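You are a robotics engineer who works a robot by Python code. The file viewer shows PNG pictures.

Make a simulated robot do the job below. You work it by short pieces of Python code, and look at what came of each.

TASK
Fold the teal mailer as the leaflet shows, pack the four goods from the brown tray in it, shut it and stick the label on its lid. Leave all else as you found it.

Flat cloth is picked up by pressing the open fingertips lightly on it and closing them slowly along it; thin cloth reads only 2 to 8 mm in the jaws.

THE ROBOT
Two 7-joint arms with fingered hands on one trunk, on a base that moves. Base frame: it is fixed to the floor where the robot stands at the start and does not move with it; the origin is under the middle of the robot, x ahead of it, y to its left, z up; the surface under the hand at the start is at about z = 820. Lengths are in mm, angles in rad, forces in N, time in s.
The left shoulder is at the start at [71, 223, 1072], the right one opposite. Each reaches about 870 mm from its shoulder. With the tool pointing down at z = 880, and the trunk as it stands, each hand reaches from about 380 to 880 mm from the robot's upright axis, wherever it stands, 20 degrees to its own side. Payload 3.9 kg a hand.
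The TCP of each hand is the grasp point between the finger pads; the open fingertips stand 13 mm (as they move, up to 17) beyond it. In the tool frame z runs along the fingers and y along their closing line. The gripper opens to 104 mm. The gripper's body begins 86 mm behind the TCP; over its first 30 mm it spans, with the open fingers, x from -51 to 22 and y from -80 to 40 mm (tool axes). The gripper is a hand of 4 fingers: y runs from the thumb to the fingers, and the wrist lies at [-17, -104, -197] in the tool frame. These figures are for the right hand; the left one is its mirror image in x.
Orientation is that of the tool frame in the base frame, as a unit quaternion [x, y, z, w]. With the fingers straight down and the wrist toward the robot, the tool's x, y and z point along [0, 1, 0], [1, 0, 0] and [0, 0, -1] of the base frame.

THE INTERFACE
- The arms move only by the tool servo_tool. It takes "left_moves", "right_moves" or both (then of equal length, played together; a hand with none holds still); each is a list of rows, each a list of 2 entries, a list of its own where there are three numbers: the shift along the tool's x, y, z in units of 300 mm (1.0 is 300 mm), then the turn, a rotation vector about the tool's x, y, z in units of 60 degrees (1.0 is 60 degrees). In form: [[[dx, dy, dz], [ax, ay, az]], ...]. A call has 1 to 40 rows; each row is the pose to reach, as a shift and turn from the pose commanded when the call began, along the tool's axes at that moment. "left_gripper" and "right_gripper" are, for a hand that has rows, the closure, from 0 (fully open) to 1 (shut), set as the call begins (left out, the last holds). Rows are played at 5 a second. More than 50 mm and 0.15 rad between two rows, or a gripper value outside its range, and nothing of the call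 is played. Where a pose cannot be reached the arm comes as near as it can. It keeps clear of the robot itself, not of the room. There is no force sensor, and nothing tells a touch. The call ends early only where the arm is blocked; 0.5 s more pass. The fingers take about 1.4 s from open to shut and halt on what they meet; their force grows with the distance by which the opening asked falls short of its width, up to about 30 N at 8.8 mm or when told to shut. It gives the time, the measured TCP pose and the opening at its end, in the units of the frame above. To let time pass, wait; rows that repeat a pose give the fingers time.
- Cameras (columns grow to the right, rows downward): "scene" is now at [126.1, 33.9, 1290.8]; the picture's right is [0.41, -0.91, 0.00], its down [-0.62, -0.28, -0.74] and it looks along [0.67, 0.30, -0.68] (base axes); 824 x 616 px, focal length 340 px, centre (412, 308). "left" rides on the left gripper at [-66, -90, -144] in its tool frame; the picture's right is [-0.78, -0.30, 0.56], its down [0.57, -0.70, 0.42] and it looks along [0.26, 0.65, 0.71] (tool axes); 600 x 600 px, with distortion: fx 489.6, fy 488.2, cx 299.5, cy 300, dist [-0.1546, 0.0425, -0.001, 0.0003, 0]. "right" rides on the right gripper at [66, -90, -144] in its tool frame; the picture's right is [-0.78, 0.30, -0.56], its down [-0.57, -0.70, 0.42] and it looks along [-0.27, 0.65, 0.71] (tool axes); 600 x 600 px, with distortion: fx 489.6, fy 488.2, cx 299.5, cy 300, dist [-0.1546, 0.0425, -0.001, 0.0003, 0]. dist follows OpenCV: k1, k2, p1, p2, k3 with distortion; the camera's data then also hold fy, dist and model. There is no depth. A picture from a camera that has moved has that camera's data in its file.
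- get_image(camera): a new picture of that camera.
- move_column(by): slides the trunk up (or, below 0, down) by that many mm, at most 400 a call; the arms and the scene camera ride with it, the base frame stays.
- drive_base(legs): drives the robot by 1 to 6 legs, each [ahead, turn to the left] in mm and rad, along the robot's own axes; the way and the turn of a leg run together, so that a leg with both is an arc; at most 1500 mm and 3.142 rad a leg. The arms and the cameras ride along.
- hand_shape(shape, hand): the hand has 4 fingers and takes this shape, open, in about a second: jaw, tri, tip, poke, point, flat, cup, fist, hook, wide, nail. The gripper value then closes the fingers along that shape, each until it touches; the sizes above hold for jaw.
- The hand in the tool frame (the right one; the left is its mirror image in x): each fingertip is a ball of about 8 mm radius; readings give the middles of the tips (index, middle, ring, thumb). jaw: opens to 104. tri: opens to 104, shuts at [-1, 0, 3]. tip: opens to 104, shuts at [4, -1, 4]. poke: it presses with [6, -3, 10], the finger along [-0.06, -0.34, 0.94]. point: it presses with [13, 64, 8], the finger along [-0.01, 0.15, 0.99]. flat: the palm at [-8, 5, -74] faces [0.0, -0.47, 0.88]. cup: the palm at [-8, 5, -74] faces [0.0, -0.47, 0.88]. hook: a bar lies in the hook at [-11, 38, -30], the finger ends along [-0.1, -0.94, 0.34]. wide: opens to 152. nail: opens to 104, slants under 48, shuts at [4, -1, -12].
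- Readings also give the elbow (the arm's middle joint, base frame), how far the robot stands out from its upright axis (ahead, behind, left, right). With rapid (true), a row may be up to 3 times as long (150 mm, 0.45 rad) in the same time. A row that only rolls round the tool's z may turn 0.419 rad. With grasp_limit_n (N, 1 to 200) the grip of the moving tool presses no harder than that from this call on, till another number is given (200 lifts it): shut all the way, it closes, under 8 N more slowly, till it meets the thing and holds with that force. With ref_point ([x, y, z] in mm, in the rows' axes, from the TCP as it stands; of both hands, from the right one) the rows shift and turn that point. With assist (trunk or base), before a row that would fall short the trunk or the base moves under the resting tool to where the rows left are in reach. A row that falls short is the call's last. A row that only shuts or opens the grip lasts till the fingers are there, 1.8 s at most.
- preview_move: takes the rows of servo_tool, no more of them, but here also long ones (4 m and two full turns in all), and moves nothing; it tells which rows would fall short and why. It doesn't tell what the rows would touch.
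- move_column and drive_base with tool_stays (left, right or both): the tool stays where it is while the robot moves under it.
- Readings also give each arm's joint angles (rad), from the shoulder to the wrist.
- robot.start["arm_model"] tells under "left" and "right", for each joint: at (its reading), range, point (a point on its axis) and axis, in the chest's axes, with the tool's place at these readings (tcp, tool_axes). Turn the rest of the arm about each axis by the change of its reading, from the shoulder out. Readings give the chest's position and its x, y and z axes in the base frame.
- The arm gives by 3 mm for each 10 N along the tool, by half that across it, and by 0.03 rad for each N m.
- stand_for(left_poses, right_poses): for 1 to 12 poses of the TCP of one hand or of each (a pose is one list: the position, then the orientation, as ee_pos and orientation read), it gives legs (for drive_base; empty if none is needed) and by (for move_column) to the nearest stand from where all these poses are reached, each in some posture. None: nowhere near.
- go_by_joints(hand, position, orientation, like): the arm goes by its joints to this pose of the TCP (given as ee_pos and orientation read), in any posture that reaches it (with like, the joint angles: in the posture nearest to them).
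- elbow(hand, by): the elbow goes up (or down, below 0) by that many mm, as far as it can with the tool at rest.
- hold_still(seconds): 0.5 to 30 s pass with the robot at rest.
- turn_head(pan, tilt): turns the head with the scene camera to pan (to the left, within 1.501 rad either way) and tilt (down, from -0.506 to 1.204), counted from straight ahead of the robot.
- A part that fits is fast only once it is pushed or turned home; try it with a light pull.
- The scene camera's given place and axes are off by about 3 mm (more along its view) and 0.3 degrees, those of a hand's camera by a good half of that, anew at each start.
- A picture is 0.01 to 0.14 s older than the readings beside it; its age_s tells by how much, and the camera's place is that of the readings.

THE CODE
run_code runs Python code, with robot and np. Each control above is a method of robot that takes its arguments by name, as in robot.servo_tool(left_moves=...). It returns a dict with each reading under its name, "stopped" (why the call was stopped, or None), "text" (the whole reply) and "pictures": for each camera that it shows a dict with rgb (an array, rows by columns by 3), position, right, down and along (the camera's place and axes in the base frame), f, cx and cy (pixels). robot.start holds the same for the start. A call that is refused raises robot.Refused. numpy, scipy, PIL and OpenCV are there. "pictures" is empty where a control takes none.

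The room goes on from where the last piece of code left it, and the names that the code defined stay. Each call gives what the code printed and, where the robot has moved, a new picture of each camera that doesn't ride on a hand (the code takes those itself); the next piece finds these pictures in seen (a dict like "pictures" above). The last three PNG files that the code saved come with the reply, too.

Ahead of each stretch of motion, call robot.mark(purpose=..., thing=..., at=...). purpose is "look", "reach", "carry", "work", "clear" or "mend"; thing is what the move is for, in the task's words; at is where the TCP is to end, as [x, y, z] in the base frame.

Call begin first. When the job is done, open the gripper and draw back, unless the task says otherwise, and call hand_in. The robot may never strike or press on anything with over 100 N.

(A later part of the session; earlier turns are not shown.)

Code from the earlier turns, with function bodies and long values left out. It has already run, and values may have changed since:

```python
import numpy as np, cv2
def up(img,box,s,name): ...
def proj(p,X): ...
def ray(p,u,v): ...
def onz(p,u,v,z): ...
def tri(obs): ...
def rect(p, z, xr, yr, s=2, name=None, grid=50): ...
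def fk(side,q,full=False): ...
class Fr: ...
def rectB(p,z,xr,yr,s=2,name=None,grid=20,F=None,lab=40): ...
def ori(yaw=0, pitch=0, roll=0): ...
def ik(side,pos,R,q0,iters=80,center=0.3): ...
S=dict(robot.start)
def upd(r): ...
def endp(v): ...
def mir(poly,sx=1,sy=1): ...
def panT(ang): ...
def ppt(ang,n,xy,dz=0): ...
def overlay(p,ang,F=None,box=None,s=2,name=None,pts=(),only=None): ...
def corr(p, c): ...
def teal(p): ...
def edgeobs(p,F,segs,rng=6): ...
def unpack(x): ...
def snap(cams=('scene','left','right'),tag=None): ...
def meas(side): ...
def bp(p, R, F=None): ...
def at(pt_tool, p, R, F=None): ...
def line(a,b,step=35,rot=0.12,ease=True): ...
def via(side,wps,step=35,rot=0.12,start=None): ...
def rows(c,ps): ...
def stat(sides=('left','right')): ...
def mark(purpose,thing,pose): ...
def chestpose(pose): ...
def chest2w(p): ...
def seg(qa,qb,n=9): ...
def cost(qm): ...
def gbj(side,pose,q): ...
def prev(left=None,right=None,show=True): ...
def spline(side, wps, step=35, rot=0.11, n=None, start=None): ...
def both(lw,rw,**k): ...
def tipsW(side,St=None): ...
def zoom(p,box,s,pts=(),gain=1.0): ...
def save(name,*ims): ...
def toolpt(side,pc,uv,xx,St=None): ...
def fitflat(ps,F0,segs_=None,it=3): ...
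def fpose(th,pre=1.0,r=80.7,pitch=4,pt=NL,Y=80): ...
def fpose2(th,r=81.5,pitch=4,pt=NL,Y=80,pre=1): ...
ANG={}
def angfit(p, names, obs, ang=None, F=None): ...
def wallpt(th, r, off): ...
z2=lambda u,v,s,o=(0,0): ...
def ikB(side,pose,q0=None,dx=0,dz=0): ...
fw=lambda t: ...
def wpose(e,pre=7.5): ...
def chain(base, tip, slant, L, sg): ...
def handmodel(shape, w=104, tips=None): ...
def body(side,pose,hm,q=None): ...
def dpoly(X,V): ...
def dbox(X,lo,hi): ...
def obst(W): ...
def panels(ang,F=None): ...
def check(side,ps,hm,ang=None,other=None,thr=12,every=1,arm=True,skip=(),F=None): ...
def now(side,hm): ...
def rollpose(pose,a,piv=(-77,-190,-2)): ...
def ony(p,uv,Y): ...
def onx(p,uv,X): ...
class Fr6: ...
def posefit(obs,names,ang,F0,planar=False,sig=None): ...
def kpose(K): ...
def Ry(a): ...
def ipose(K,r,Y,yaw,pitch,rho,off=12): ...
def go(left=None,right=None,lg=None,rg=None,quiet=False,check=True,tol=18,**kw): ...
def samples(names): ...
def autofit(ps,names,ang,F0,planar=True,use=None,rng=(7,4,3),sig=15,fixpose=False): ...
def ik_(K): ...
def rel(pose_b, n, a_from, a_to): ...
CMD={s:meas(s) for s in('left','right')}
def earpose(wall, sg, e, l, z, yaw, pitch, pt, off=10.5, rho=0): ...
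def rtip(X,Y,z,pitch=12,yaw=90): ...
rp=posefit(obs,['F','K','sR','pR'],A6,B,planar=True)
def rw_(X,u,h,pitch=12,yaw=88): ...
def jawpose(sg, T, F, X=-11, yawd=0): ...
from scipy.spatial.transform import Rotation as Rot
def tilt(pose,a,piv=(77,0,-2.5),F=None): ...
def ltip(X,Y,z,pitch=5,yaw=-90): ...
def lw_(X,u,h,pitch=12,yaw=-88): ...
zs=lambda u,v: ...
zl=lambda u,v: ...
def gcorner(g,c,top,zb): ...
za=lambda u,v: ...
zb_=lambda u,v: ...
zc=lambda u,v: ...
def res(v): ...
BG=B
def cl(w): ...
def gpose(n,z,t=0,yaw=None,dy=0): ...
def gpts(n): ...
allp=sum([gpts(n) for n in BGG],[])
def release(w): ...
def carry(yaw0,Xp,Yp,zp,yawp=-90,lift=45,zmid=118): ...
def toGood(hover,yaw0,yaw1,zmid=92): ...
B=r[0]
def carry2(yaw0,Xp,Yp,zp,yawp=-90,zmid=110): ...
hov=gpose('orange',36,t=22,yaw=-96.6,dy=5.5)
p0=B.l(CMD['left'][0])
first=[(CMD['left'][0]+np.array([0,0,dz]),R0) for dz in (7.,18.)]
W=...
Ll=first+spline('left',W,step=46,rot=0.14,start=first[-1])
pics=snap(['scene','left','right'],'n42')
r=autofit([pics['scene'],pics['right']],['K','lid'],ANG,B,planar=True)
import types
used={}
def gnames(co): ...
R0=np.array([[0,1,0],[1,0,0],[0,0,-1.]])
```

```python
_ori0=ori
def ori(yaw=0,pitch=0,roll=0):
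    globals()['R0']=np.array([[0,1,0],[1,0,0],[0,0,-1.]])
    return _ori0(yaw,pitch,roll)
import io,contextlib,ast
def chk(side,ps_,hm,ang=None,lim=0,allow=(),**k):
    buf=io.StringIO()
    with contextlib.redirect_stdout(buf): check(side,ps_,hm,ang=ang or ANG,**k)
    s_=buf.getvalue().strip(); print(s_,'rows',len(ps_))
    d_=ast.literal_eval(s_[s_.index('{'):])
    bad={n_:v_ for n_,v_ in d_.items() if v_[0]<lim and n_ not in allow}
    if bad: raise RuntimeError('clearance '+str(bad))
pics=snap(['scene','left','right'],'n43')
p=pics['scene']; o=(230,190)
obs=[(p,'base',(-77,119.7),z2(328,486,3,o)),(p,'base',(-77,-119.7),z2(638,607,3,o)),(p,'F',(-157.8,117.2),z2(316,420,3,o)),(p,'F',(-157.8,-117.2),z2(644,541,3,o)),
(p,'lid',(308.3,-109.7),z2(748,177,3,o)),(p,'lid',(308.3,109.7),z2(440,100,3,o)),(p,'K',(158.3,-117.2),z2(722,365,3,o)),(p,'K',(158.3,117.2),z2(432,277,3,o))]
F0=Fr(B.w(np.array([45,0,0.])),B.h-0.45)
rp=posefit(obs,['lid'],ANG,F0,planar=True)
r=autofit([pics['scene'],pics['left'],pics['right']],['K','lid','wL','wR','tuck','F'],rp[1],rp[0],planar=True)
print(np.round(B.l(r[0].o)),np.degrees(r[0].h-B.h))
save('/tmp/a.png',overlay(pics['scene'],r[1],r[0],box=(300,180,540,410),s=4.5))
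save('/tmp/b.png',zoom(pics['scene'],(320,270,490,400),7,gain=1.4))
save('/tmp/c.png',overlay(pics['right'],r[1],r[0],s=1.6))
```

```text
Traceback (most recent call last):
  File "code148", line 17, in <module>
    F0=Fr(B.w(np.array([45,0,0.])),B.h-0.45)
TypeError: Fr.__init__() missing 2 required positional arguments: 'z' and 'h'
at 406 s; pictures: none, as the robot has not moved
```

```python
F0=Fr(*B.w(np.array([45,0,0.])),B.h-0.45)
rp=posefit(obs,['lid'],ANG,F0,planar=True)
r=autofit([pics['scene'],pics['left'],pics['right']],['K','lid','wL','wR','tuck','F'],rp[1],rp[0],planar=True)
print(np.round(B.l(r[0].o)),np.degrees(r[0].h-B.h))
save('/tmp/a.png',overlay(pics['scene'],r[1],r[0],box=(300,180,540,410),s=4.5))
save('/tmp/b.png',zoom(pics['scene'],(320,270,490,400),7,gain=1.4))
save('/tmp/c.png',overlay(pics['right'],r[1],r[0],s=1.6))
```

```text
pose [ 9.5 11.5  1.5] {'lid': -3.5} res [1.7, 1.0, -0.1, 0.3, 0.5, -0.0, -0.7, -0.4, 0.3, 0.1, -0.6, -0.7, -0.3, 0.3, -0.1, -0.4]
pose [ 0.4 -0.3 -0.7] {'K': (84.8, 19), 'lid': (-0.2, 0), 'wL': (0.0, 39), 'wR': (-11.6, 17), 'tuck': (-1.2, 52), 'F': (90.1, 147)} n [316, 204, 129] med 0.28
[59.  6.  0.] -25.001019389315218
at 406 s; pictures: a.png, b.png, c.png
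```

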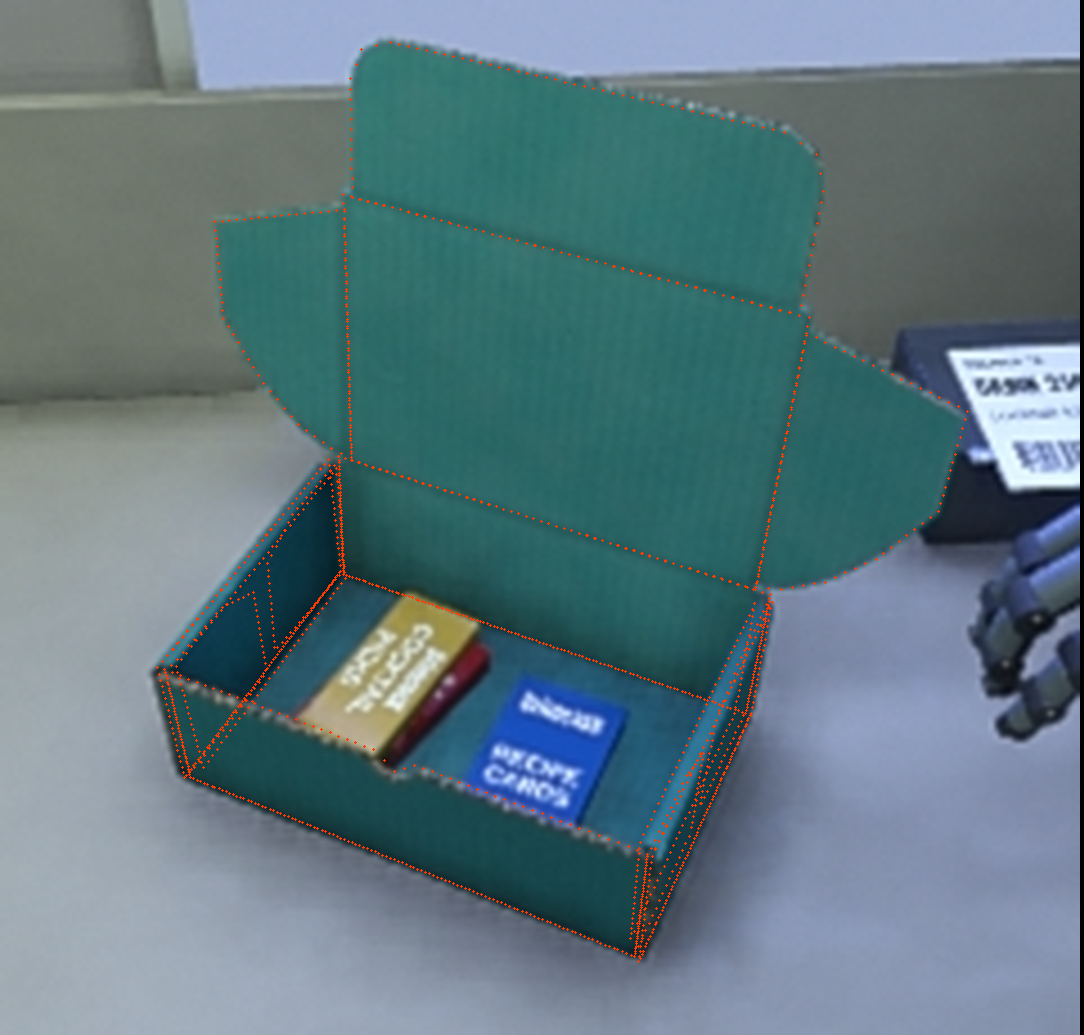

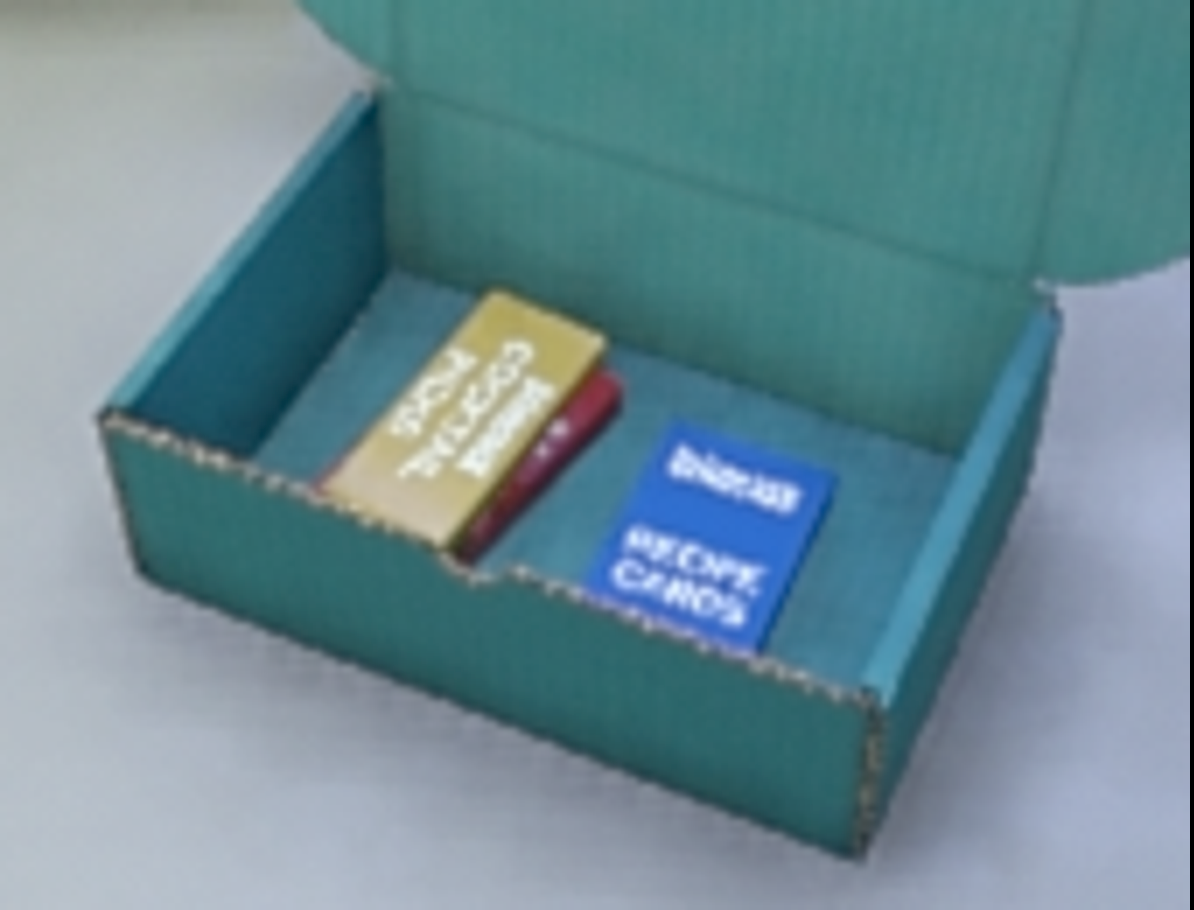

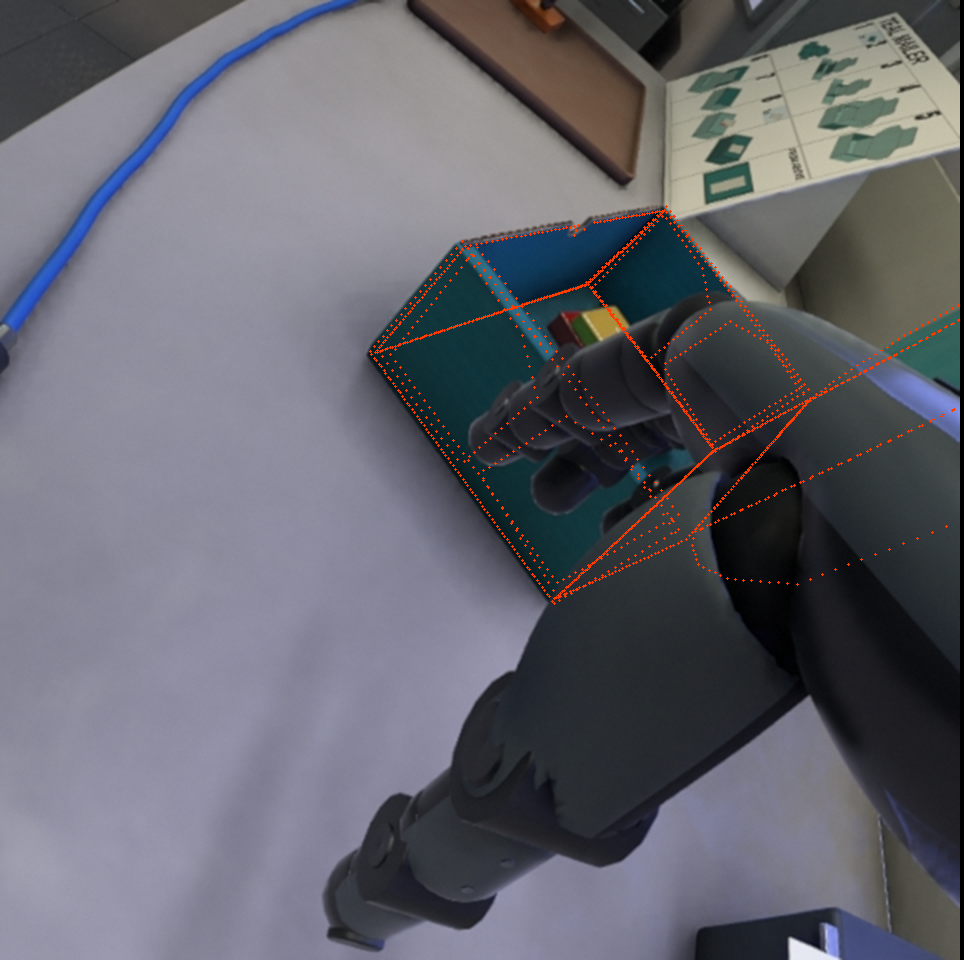

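```python
Wk=B; B=r[0]; ANG.update({'K':85,'lid':0,'wL':0,'wR':-12,'F':90})
print([np.round(BG.l(t_),1).tolist() for t_ in tipsW('left')])
pm,Rm=meas('left'); bias=pm-CMD['left'][0]
th=np.array(S['left_fingertips'][3])
pko=at(th,(-121,617.6,11.7),ori(-97,0),BG); pko=(pko[0]-bias*np.array([1,1,0.8]),pko[1])
print(np.round(BG.l(pko[0]),1))
gR=bp((-13,-118,44),ori(90,0))
Rr=spline('right',[bp((-14,-135,116),ori(90,0)),bp((-13,-118,88),ori(90,0)),gR],step=36)
chk('right',Rr,handmodel('jaw',w=70),thr=12)
n_=len(Rr)
Ll=[CMD['left']]*(n_-3)+[(pko[0]+np.array([0,0,dz]),pko[1]) for dz in (12.,4.,0.)]
mark('mend','teal mailer',gR)
go(left=Ll,right=Rr,rg=cl(60),grasp_limit_n=200)
pics=snap(['scene','left','right'],'n44')
save('/tmp/a.png',zoom(pics['left'],(0,0,600,600),1.5),overlay(pics['right'],ANG,B,s=1.5))
print([np.round(BG.l(t_),1).tolist() for t_ in tipsW('left')])
```

```text
[[-135.8, 540.1, 34.1], [-113.9, 537.5, 33.3], [-88.7, 584.0, 91.4], [-114.7, 623.4, 34.8]]
[-128.3  572.6   13.2]
right jm 0.43 {} rows 8
l tcp [-417.4  423.3   14.8] err [-0.6  0.5  1.6] rot [-0.2  0.  -0.3] w 69.5 q [ 0.84  1.5  -1.41  1.02  2.53 -1.45 -2.24]
   tips [[-11.2, 41.4, 3.7], [11.1, 42.6, 4.9], [30.3, -7.6, -53.8], [-0.3, -42.6, 2.5]] 
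   inB [[-414.7, 380.5, 11.2], [-393.2, 386.5, 9.9], [-391.1, 440.4, 68.5], [-431.4, 463.5, 12.2]]
r tcp [ -13.7 -118.2   44.9] err [-0.7 -0.2  0.9] rot [-0.   0.1 -0.2] w 60.0 q [ 0.77  1.03 -1.04  1.95  1.26 -0.81 -0.14]
   tips [[10.3, 38.0, 4.2], [-10.8, 37.9, 4.2], [-33.3, 37.3, 0.8], [-0.7, -38.0, 3.2]] 
   inB [[-23.9, -80.2, 40.7], [-2.8, -80.4, 40.6], [19.7, -81.1, 44.0], [-13.1, -156.3, 41.7]]
[[-144.9, 533.6, 11.2], [-123.0, 529.6, 9.9], [-97.5, 577.1, 68.5], [-123.5, 615.6, 12.2]]
at 409 s; pictures: scene, a.png
```

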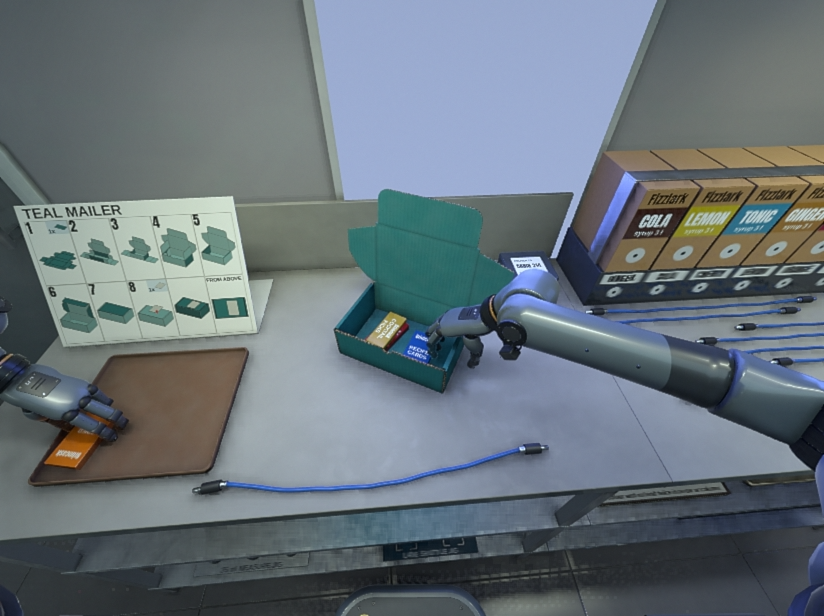

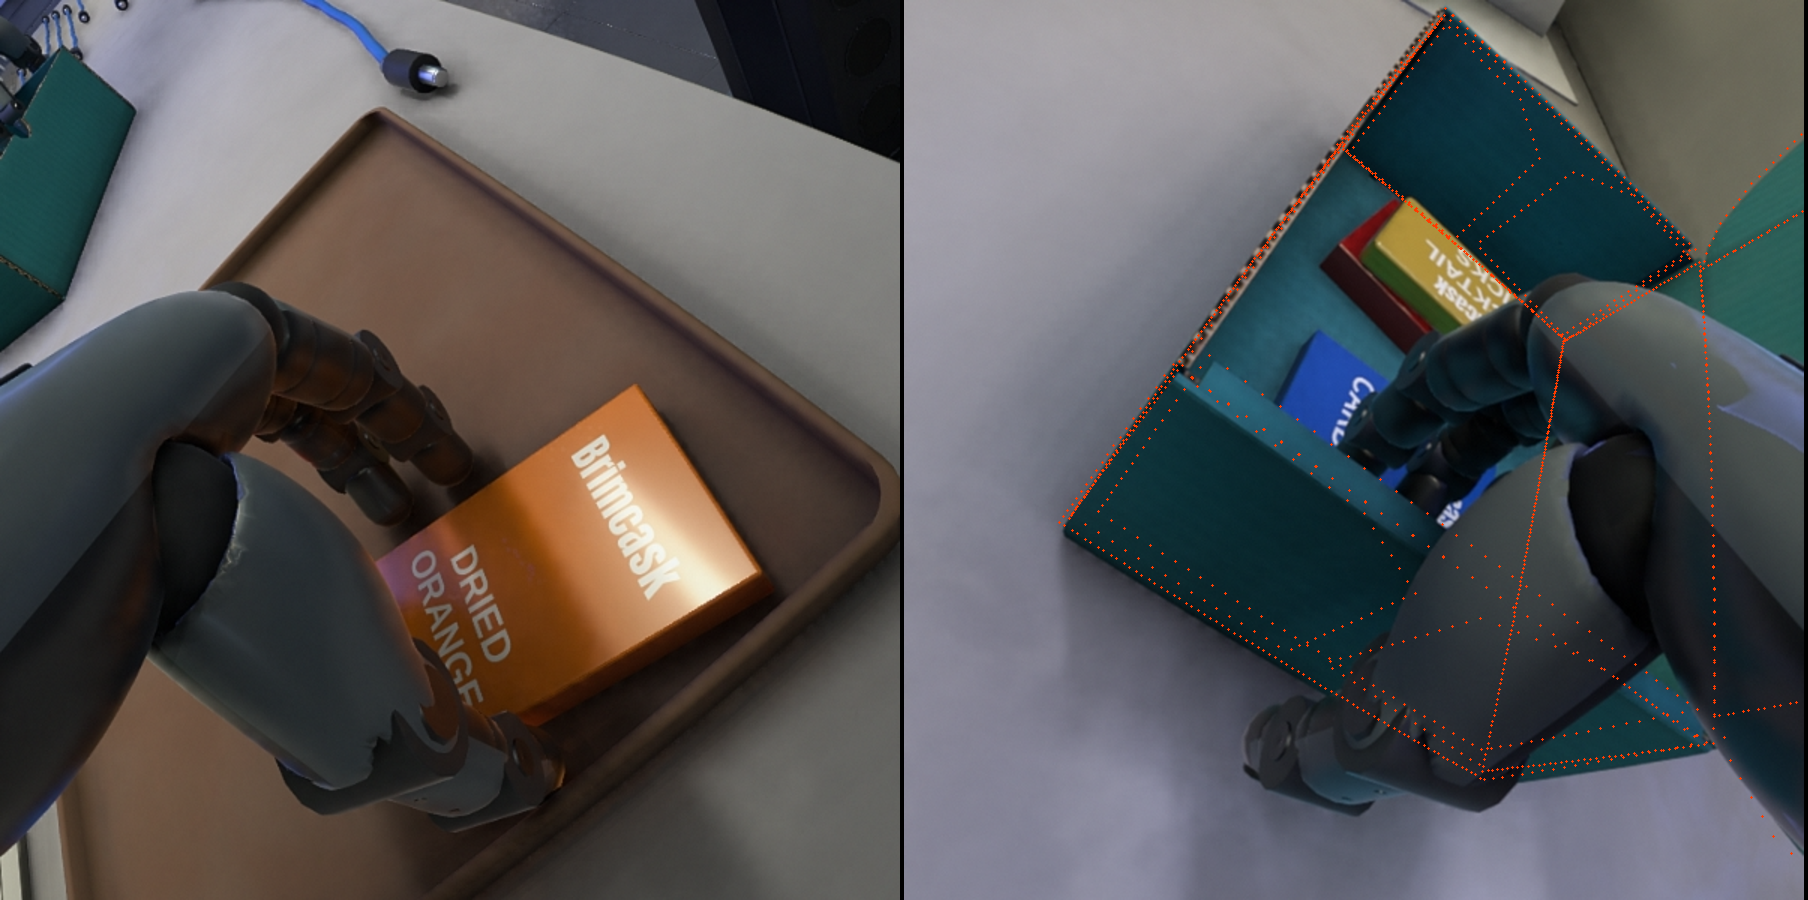

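```python
go(left=[CMD['left']],right=[CMD['right']],lg=1.0,rg=1.0,grasp_limit_n=15)
pics=snap(['scene','left','right'],'n45')
r=autofit([pics['scene'],pics['right']],['K'],ANG,B,planar=True)
save('/tmp/a.png',zoom(pics['left'],(0,0,600,600),1.5),overlay(pics['right'],r[1],r[0],s=1.5))
```

```text
l tcp [-417.5  423.6   14.7] err [-0.6  0.8  1.5] rot [-0.1  0.1 -0.2] w 51.6 q [ 0.84  1.5  -1.41  1.02  2.52 -1.44 -2.24]
   tips [[-9.5, 32.4, 4.1], [11.2, 33.8, 3.4], [29.4, -4.7, -64.2], [-0.1, -35.2, 3.2]] 
   inB [[-415.9, 389.9, 10.6], [-395.9, 395.3, 11.3], [-391.1, 437.7, 78.8], [-429.0, 456.9, 11.4]]
r tcp [ -13.5 -118.5   44.7] err [-0.5 -0.5  0.7] rot [-0.   0.1  0. ] w 5.3 q [ 0.77  1.03 -1.04  1.95  1.26 -0.82 -0.14]
   tips [[6.8, 7.6, 4.5], [-11.2, 7.6, 3.4], [-30.0, 8.3, 1.6], [0.8, -13.5, 3.2]] 
   inB [[-20.3, -110.9, 40.2], [-2.3, -110.9, 41.2], [16.5, -110.2, 43.0], [-14.3, -132.0, 41.5]]
pose [ 1.2  0.1 -0.2] {'K': (84.8, 8)} n [221, 183] med 0.55
at 411 s; pictures: scene, a.png
```

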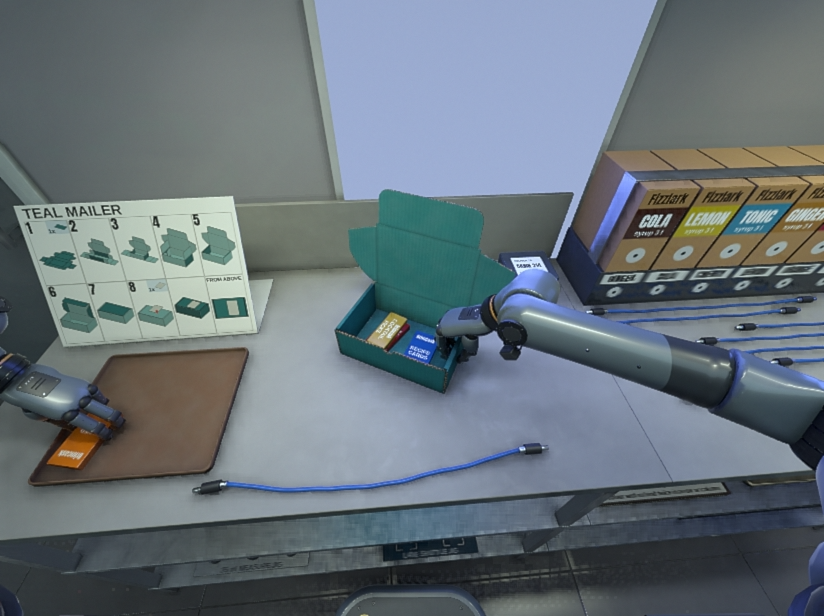

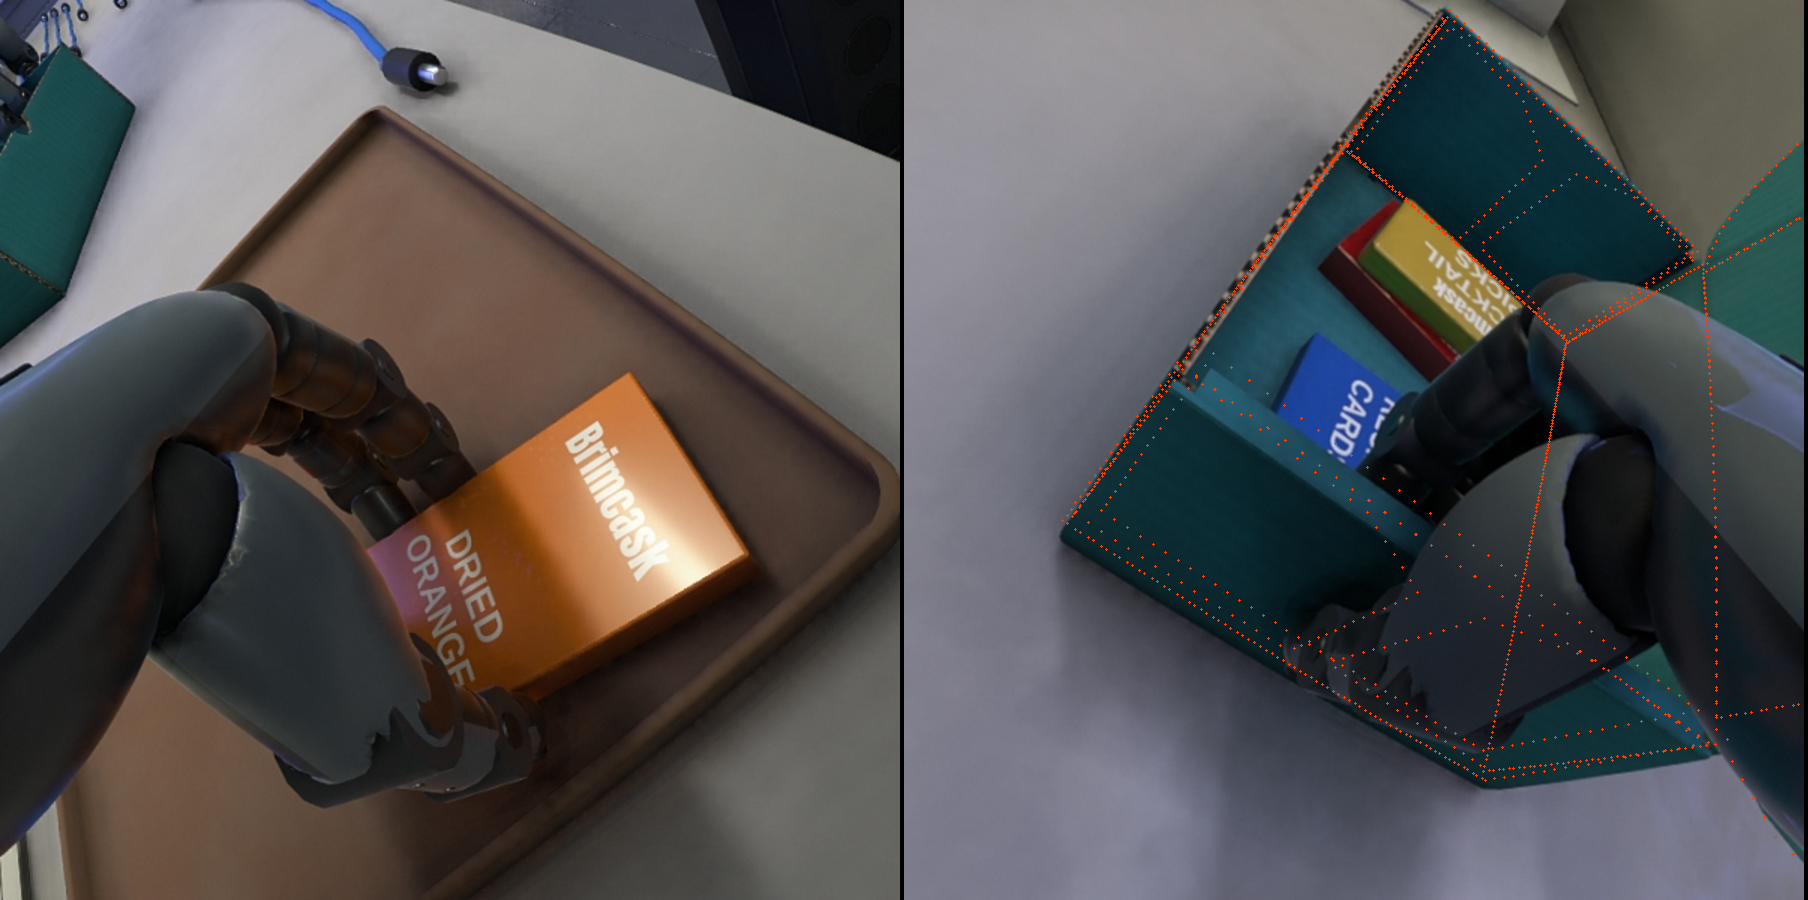

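```python
B=r[0]
loc=(B.l(CMD['right'][0]),B.R.T@CMD['right'][1])
Bt=Fr(*Wk.w(np.array([-5,0,0.])),Wk.h+np.radians(2))
tgt=(Bt.w(loc[0]),Bt.R@loc[1])
Rr=spline('right',[tgt],n=8)
cL=CMD['left']
Ll=[(cL[0]+np.array([0,0,dz]),cL[1]) for dz in (8.,26.)]
Ll+=spline('left',[bp((-115,500,85),ori(-94,0),Wk),bp((-70,330,122),ori(-90,0),Wk)],n=6,start=Ll[-1])
chk('left',Ll[2:],handmodel('jaw',w=56),thr=12,allow=('goods',))
for p_ in Rr: print(np.round(Wk.l(p_[0])),end='')
mark('mend','teal mailer',tgt)
go(left=Ll,right=Rr)
pics=snap(['scene','left','right'],'n46')
r=autofit([pics['scene'],pics['left'],pics['right']],['K','lid'],ANG,Bt,planar=True)
save('/tmp/a.png',overlay(pics['left'],r[1],r[0],s=1.5),overlay(pics['right'],r[1],r[0],s=1.5))
save('/tmp/b.png',overlay(pics['scene'],r[1],r[0],box=(230,190,610,460),s=3))
```

```text
left jm 0.37 {'goods': (11, 'm2', 0)} rows 7
[ -4. -98.  44.][  -5. -101.   44.][  -7. -104.   44.][  -9. -107.   44.][ -10. -110.   44.][ -12. -113.   44.][ -13. -116.   44.][ -15. -119.   44.]l tcp [-258.   239.9  126.2] err [-2.2  1.6  4.2] rot [-0.3  0.1 -0.2] w 51.4 q [ 1.1   1.68 -1.31  1.85  2.39 -1.1  -1.44]
   tips [[-9.5, 32.4, 4.1], [11.2, 33.8, 3.4], [29.4, -4.7, -64.2], [-0.1, -35.2, 3.2]] 
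   inB [[-252.9, 206.5, 122.2], [-233.5, 214.0, 122.9], [-233.3, 256.9, 190.2], [-273.0, 271.7, 122.8]]
r tcp [ -14.2 -144.4   43.8] err [ 0.4 -0.4 -0.2] rot [ 0.3  0.  -0.3] w 3.3 q [ 0.83  1.01 -1.    1.8   1.73 -1.02 -0.87]
   tips [[8.2, 8.8, 3.8], [-10.3, 7.2, 3.6], [-30.3, 3.6, 0.3], [1.9, -12.9, 3.3]] 
   inB [[-25.5, -140.3, 40.0], [-8.3, -133.2, 40.2], [11.1, -127.3, 43.5], [-10.0, -156.7, 40.4]]
pose [ 4.1  0.3 -1.1] {'K': (92.2, 7), 'lid': (-14.0, 2)} n [74, 90, 98] med 0.69
at 414 s; pictures: scene, a.png, b.png
```

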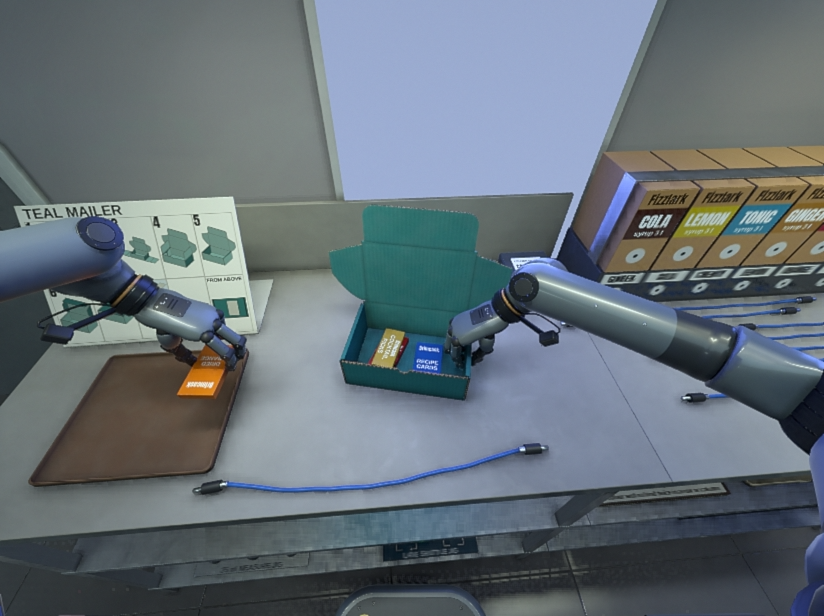

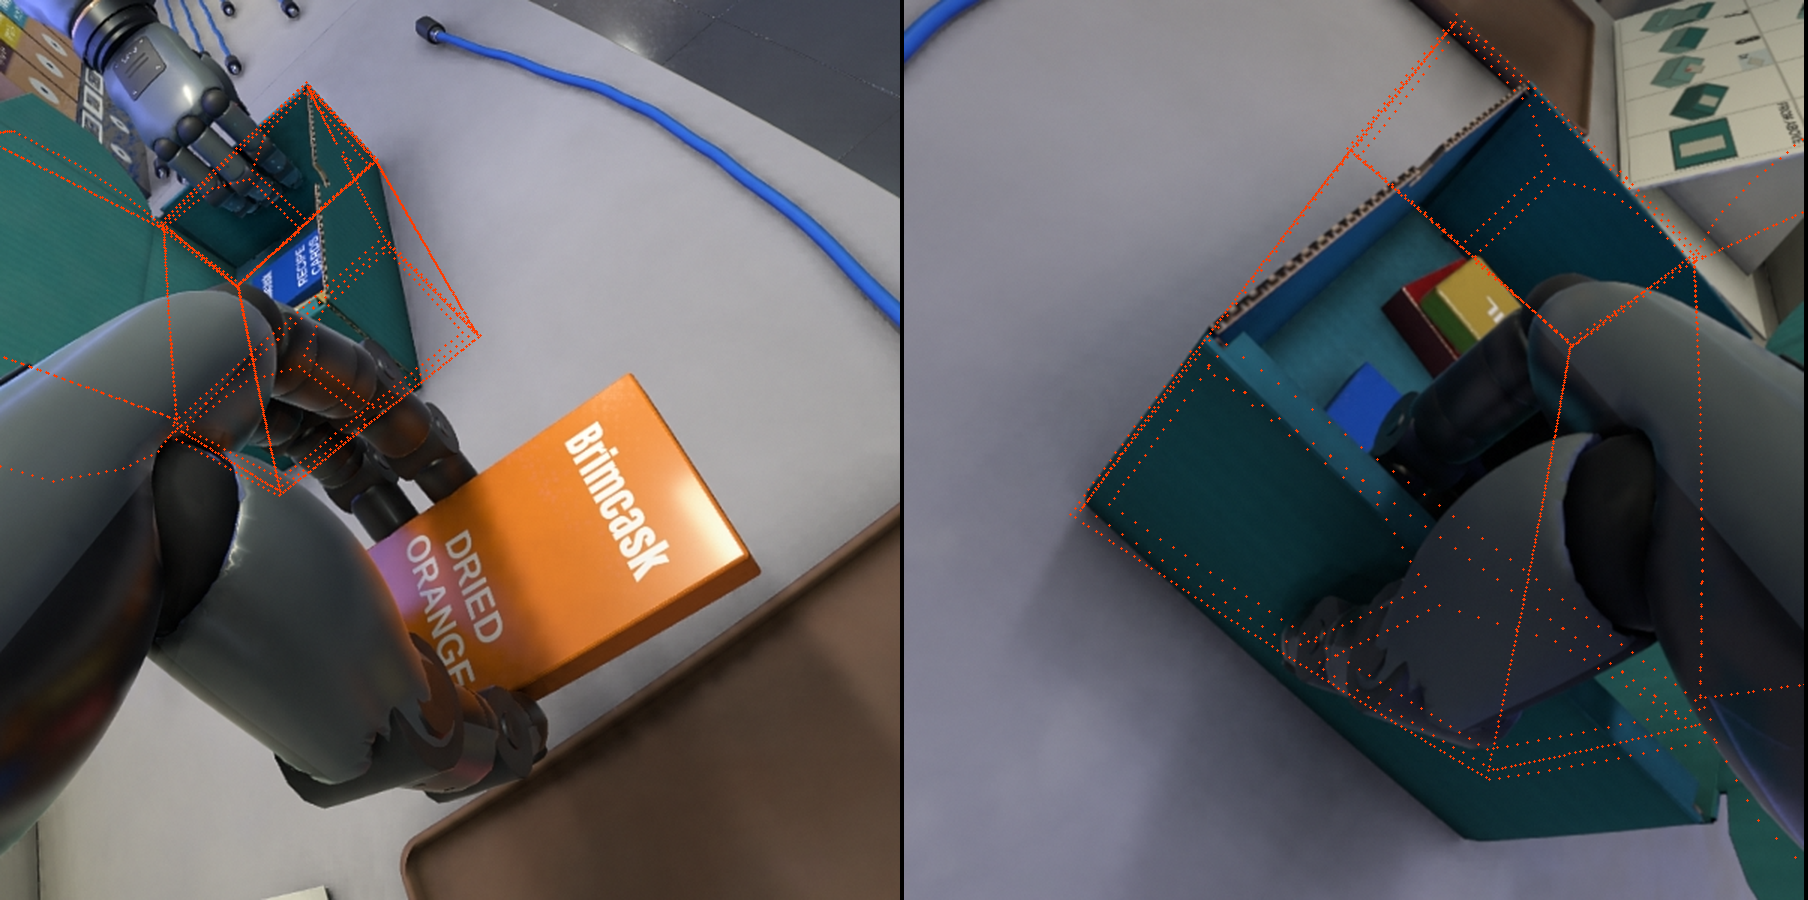

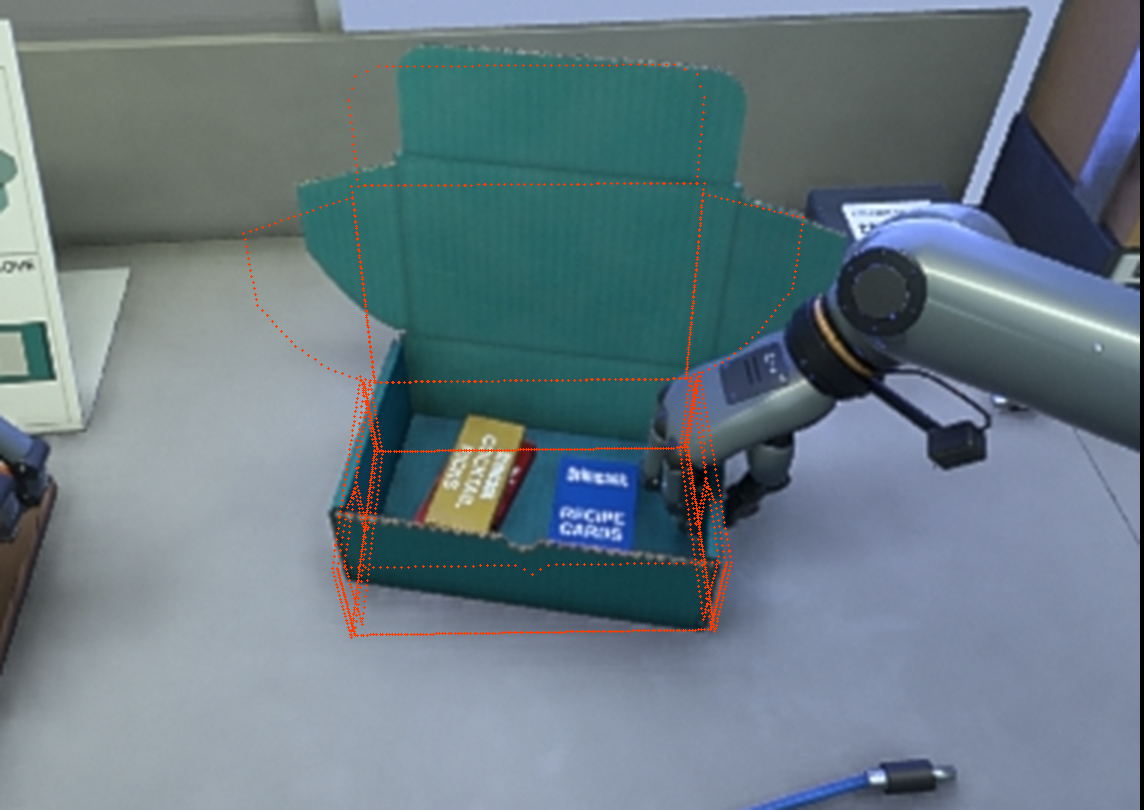

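```python
F0=Fr(*Wk.w(np.array([17,0,0.])),Wk.h-np.radians(9.5))
r=autofit([pics['scene'],pics['left'],pics['right']],['K'],ANG,F0,planar=True)
print(np.round(Wk.l(r[0].o)),np.degrees(r[0].h-Wk.h))
cR=CMD['right']
Rr=[(cR[0],Rot.from_euler('z',a_,degrees=True).as_matrix()@cR[1]) for a_ in (2,5,7,7)]
go(right=Rr,rg=1.0,grasp_limit_n=200)
pics=snap(['scene','left','right'],'n47')
F0=Fr(*Wk.w(np.array([0,0,0.])),Wk.h-np.radians(1))
r=autofit([pics['scene'],pics['left'],pics['right']],['K'],ANG,F0,planar=True,rng=(12,7,4,3))
print(np.round(Wk.l(r[0].o)),np.degrees(r[0].h-Wk.h))
save('/tmp/a.png',overlay(pics['left'],r[1],r[0],s=1.5),overlay(pics['right'],r[1],r[0],s=1.5))
save('/tmp/b.png',overlay(pics['scene'],r[1],r[0],box=(230,190,610,460),s=3))
```

```text
pose [ 4.1 -5.9 -0. ] {'K': (85.8, 9)} n [251, 158, 126] med 0.38
[20. -6.  0.] -9.510019163320862
r tcp [ -14.4 -144.1   43.7] err [ 0.2 -0.2 -0.3] rot [ 0.2  0.1 -0.3] w 2.2 q [ 0.85  0.97 -0.99  1.74  1.78 -1.1  -1.01]
   tips [[8.2, 8.8, 3.8], [-10.3, 7.2, 3.6], [-29.7, 4.2, -1.0], [0.5, -11.8, 2.1]] 
   inB [[-26.1, -141.4, 39.9], [-9.9, -132.4, 40.1], [7.8, -124.0, 44.7], [-8.2, -154.2, 41.5]]
pose [ 4.3 -3.7 -0.6] {'K': (85.6, 14)} n [228, 173, 122] med 0.37
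[ 4. -4.  0.] -1.6325516912113855
at 415 s; pictures: scene, a.png, b.png
```

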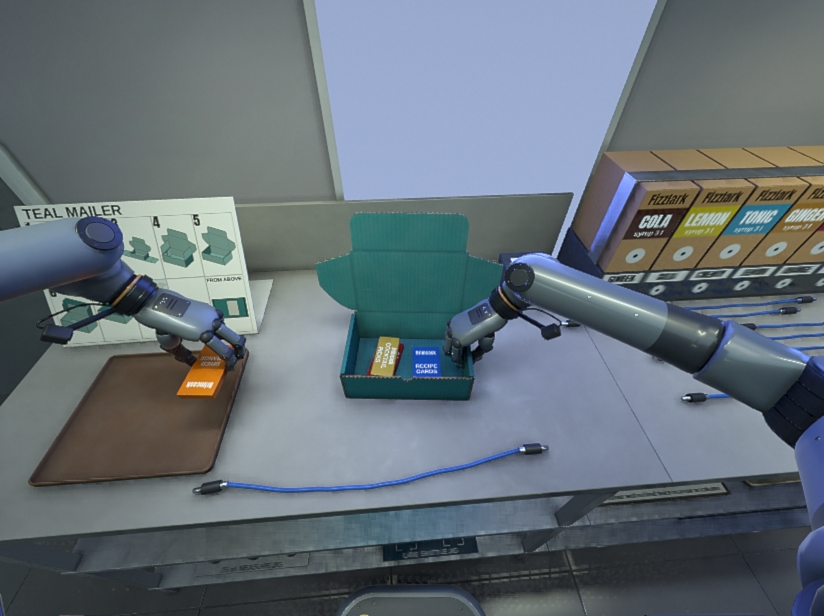

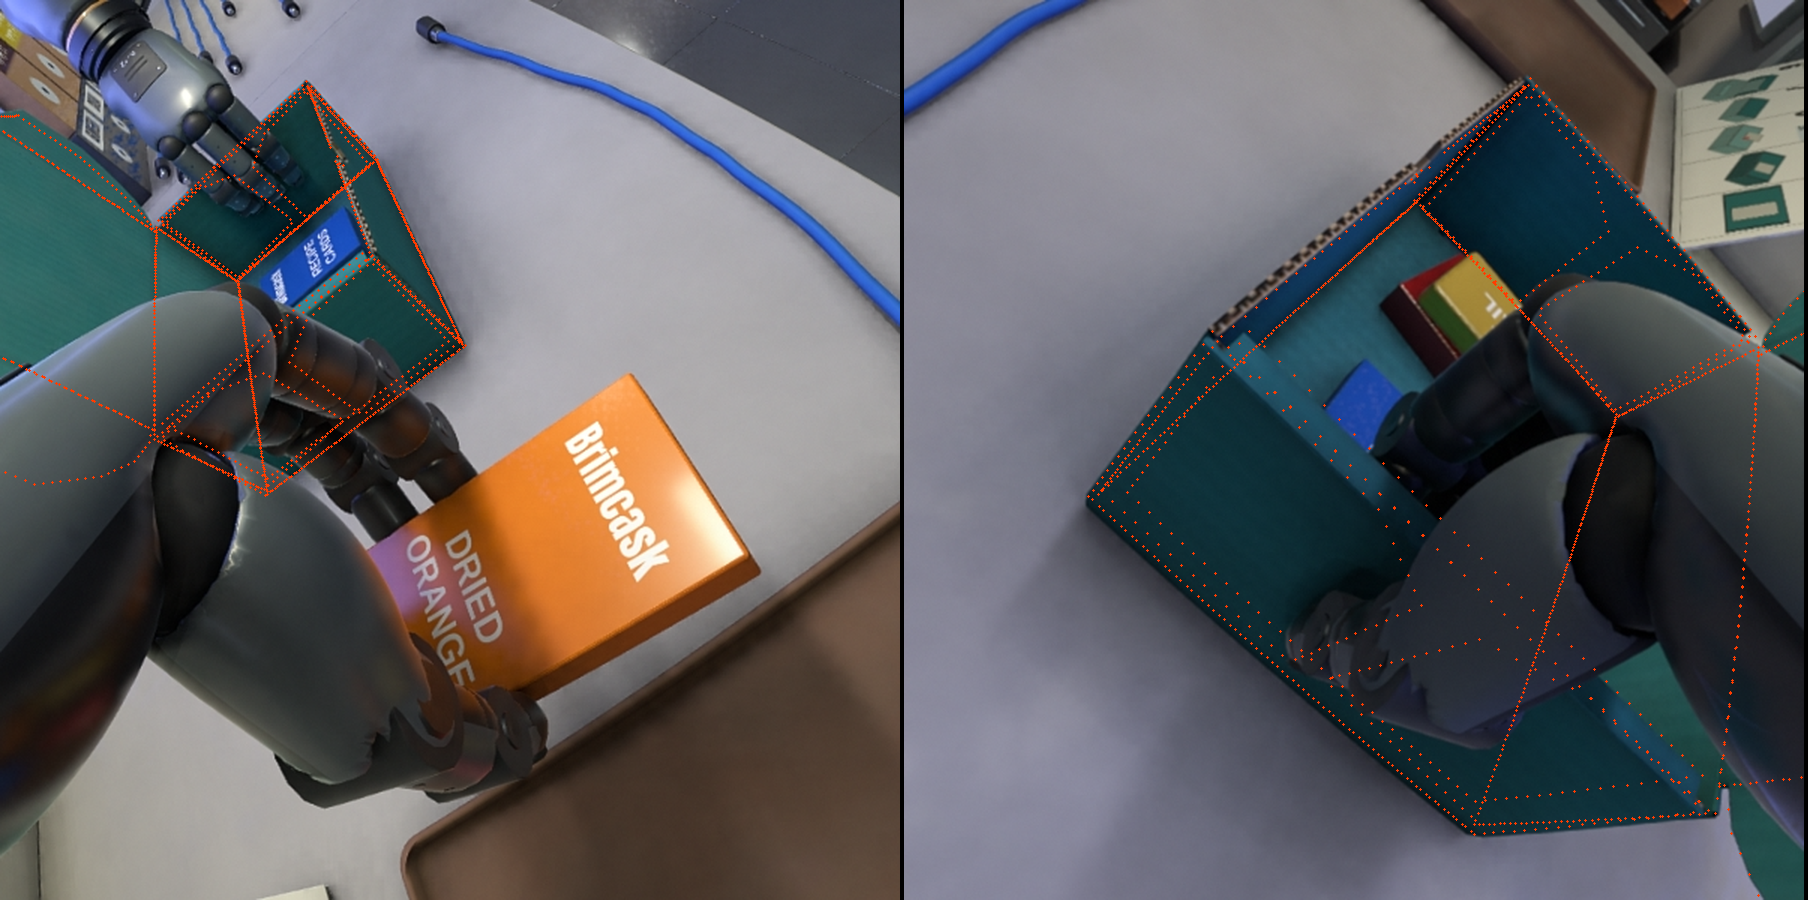

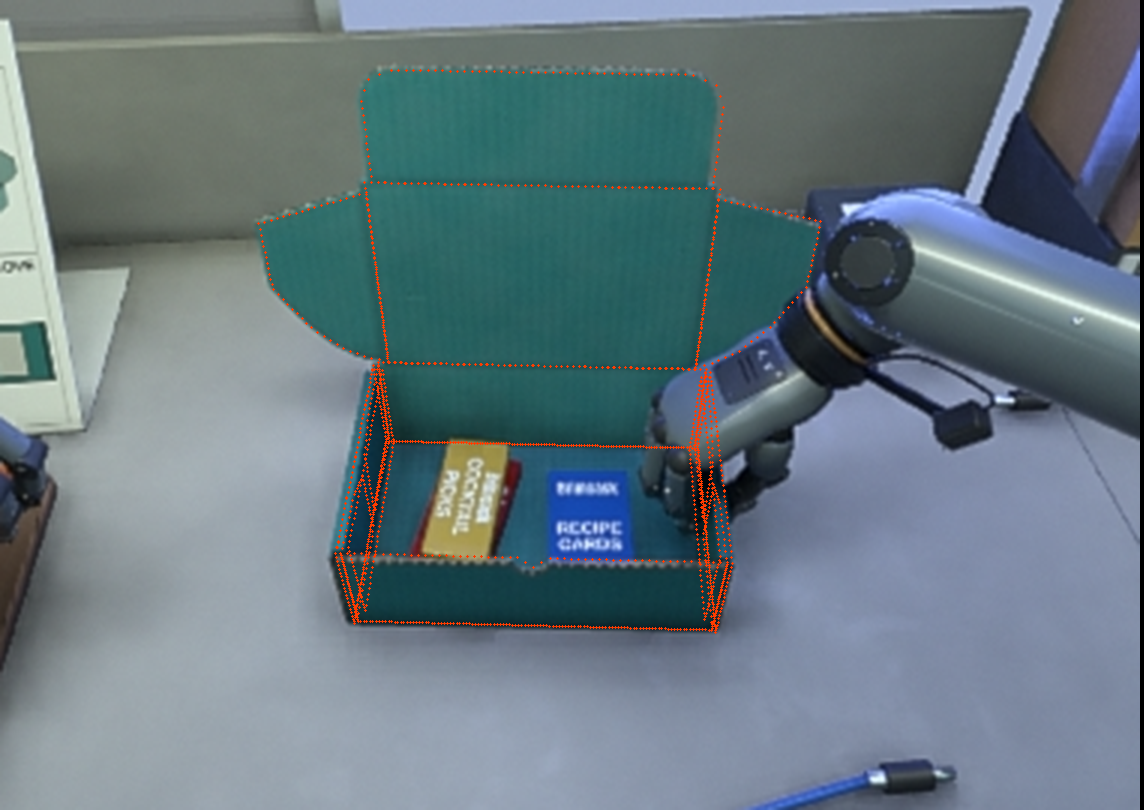

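```python
B=r[0]
print('blue',[np.round(B.l(onz(pics['scene'],*z2(u,v,3,(230,190)),B.o[2]+11.5))).tolist() for u,v in [(548,470),(626,472),(548,556),(634,558)]])
pm,Rm=meas('left')
print('orange front corners in tool',[np.round(Rm.T@(onz(pics['left'],u/1.5,v/1.5,pm[2]-1)-pm),1).tolist() for u,v in [(630,373),(749,553)]])
print('elbow',np.round(B.l(np.array(S['left_elbow']))))
Rr=[bp((-12,-118,48),ori(96,0))]+spline('right',[bp((-13,-118,100),ori(93,0)),bp((-14,-150,122),ori(90,3)),bp((0,-290,130),ori(90,8))],n=8,start=bp((-12,-118,48),ori(96,0)))
chk('right',Rr,handmodel('jaw',w=60),thr=12)
Ll=spline('left',[bp((-15,150,126),ori(-88,0)),bp((14,-8,116),ori(-88,0)),bp((17,-40,72),ori(-88,0)),bp((17,-40,33),ori(-88,0))],step=42)
chk('left',Ll,handmodel('jaw',w=66),thr=12)
prev(Ll,None)
```

```text
blue [[43.0, -6.0, 12.0], [43.0, -64.0, 12.0], [-31.0, -8.0, 12.0], [-31.0, -67.0, 12.0]]
orange front corners in tool [[-64.4, 27.8, 1.3], [-63.2, -28.4, 1.1]]
elbow [-393.  480.  456.]
right jm 0.61 {} rows 9
left jm 0.53 {'iR': (9, 'm0', 11)} rows 12
every row is in reach
at 415 s; pictures: scene
```

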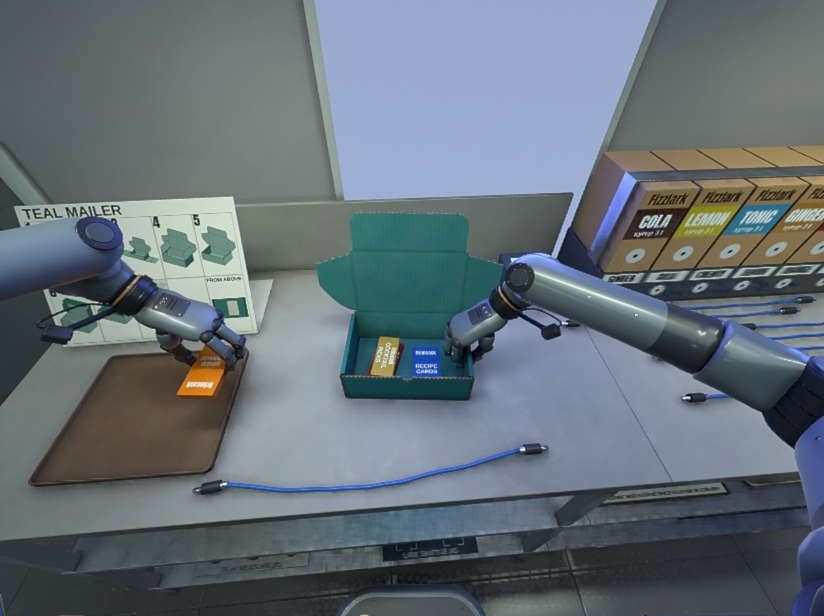

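```python
B=r[0]
mark('clear','teal mailer right wall',Rr[-1])
go(right=[CMD['right']],rg=cl(60))
above=bp((15,-20,108),ori(-88,0))
Ll=[CMD['left']]+spline('left',[bp((-20,150,126),ori(-88,0)),above],n=9)
Rr=Rr+[Rr[-1]]
chk('left',Ll,handmodel('jaw',w=66),thr=12)
mark('carry','orange dried-orange carton',bp((17,-38,20),ori(-88,0)))
go(left=Ll,right=Rr)
pics=snap(['scene','left','right'],'n48')
r=autofit([pics['scene'],pics['left'],pics['right']],['K'],ANG,B,planar=True)
save('/tmp/a.png',overlay(pics['left'],r[1],r[0],s=1.5),overlay(pics['right'],r[1],r[0],s=1.5))
```

```text
r tcp [ -15.8 -115.5   45.4] err [-0.2 -0.1  1.4] rot [ 0.1  0.  -0.2] w 58.2 q [ 0.86  0.97 -0.99  1.74  1.78 -1.11 -1.  ]
   tips [[10.2, 36.7, 3.8], [-10.8, 37.8, 3.7], [-33.6, 38.3, 1.0], [-0.4, -38.4, 2.9]] 
   inB [[-32.6, -81.3, 41.6], [-12.2, -76.3, 41.7], [10.1, -71.6, 44.4], [-8.3, -153.1, 42.4]]
left jm 0.49 {} rows 10
l tcp [ 12.1 -18.3 108.4] err [-2.9  1.7  0.4] rot [-0.   0.1  0. ] w 51.5 q [ 1.42  0.84 -1.47  1.68  1.95 -0.78 -0.63]
   tips [[-9.5, 32.4, 4.1], [11.2, 33.8, 3.4], [30.7, -3.9, -65.6], [-1.3, -35.7, 3.4]] 
   inB [[3.7, -51.0, 104.3], [24.5, -51.6, 104.9], [42.7, -13.2, 173.9], [9.5, 17.4, 105.0]]
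r tcp [   0.9 -289.5  130.6] err [0.9 0.5 0.6] rot [0.1 0.2 0.1] w 58.2 q [ 0.72  1.34 -0.71  1.63  2.2  -1.26 -1.26]
   tips [[10.2, 36.7, 3.8], [-10.8, 37.8, 3.7], [-33.6, 38.3, 1.0], [-0.4, -38.4, 2.9]] 
   inB [[-9.3, -252.6, 132.0], [11.7, -251.5, 132.2], [34.5, -251.4, 134.8], [1.3, -327.1, 122.3]]
pose [-0.9  1.5 -0.1] {'K': (85.7, 4)} n [261, 32, 205] med 0.54
at 419 s; pictures: scene, a.png
```

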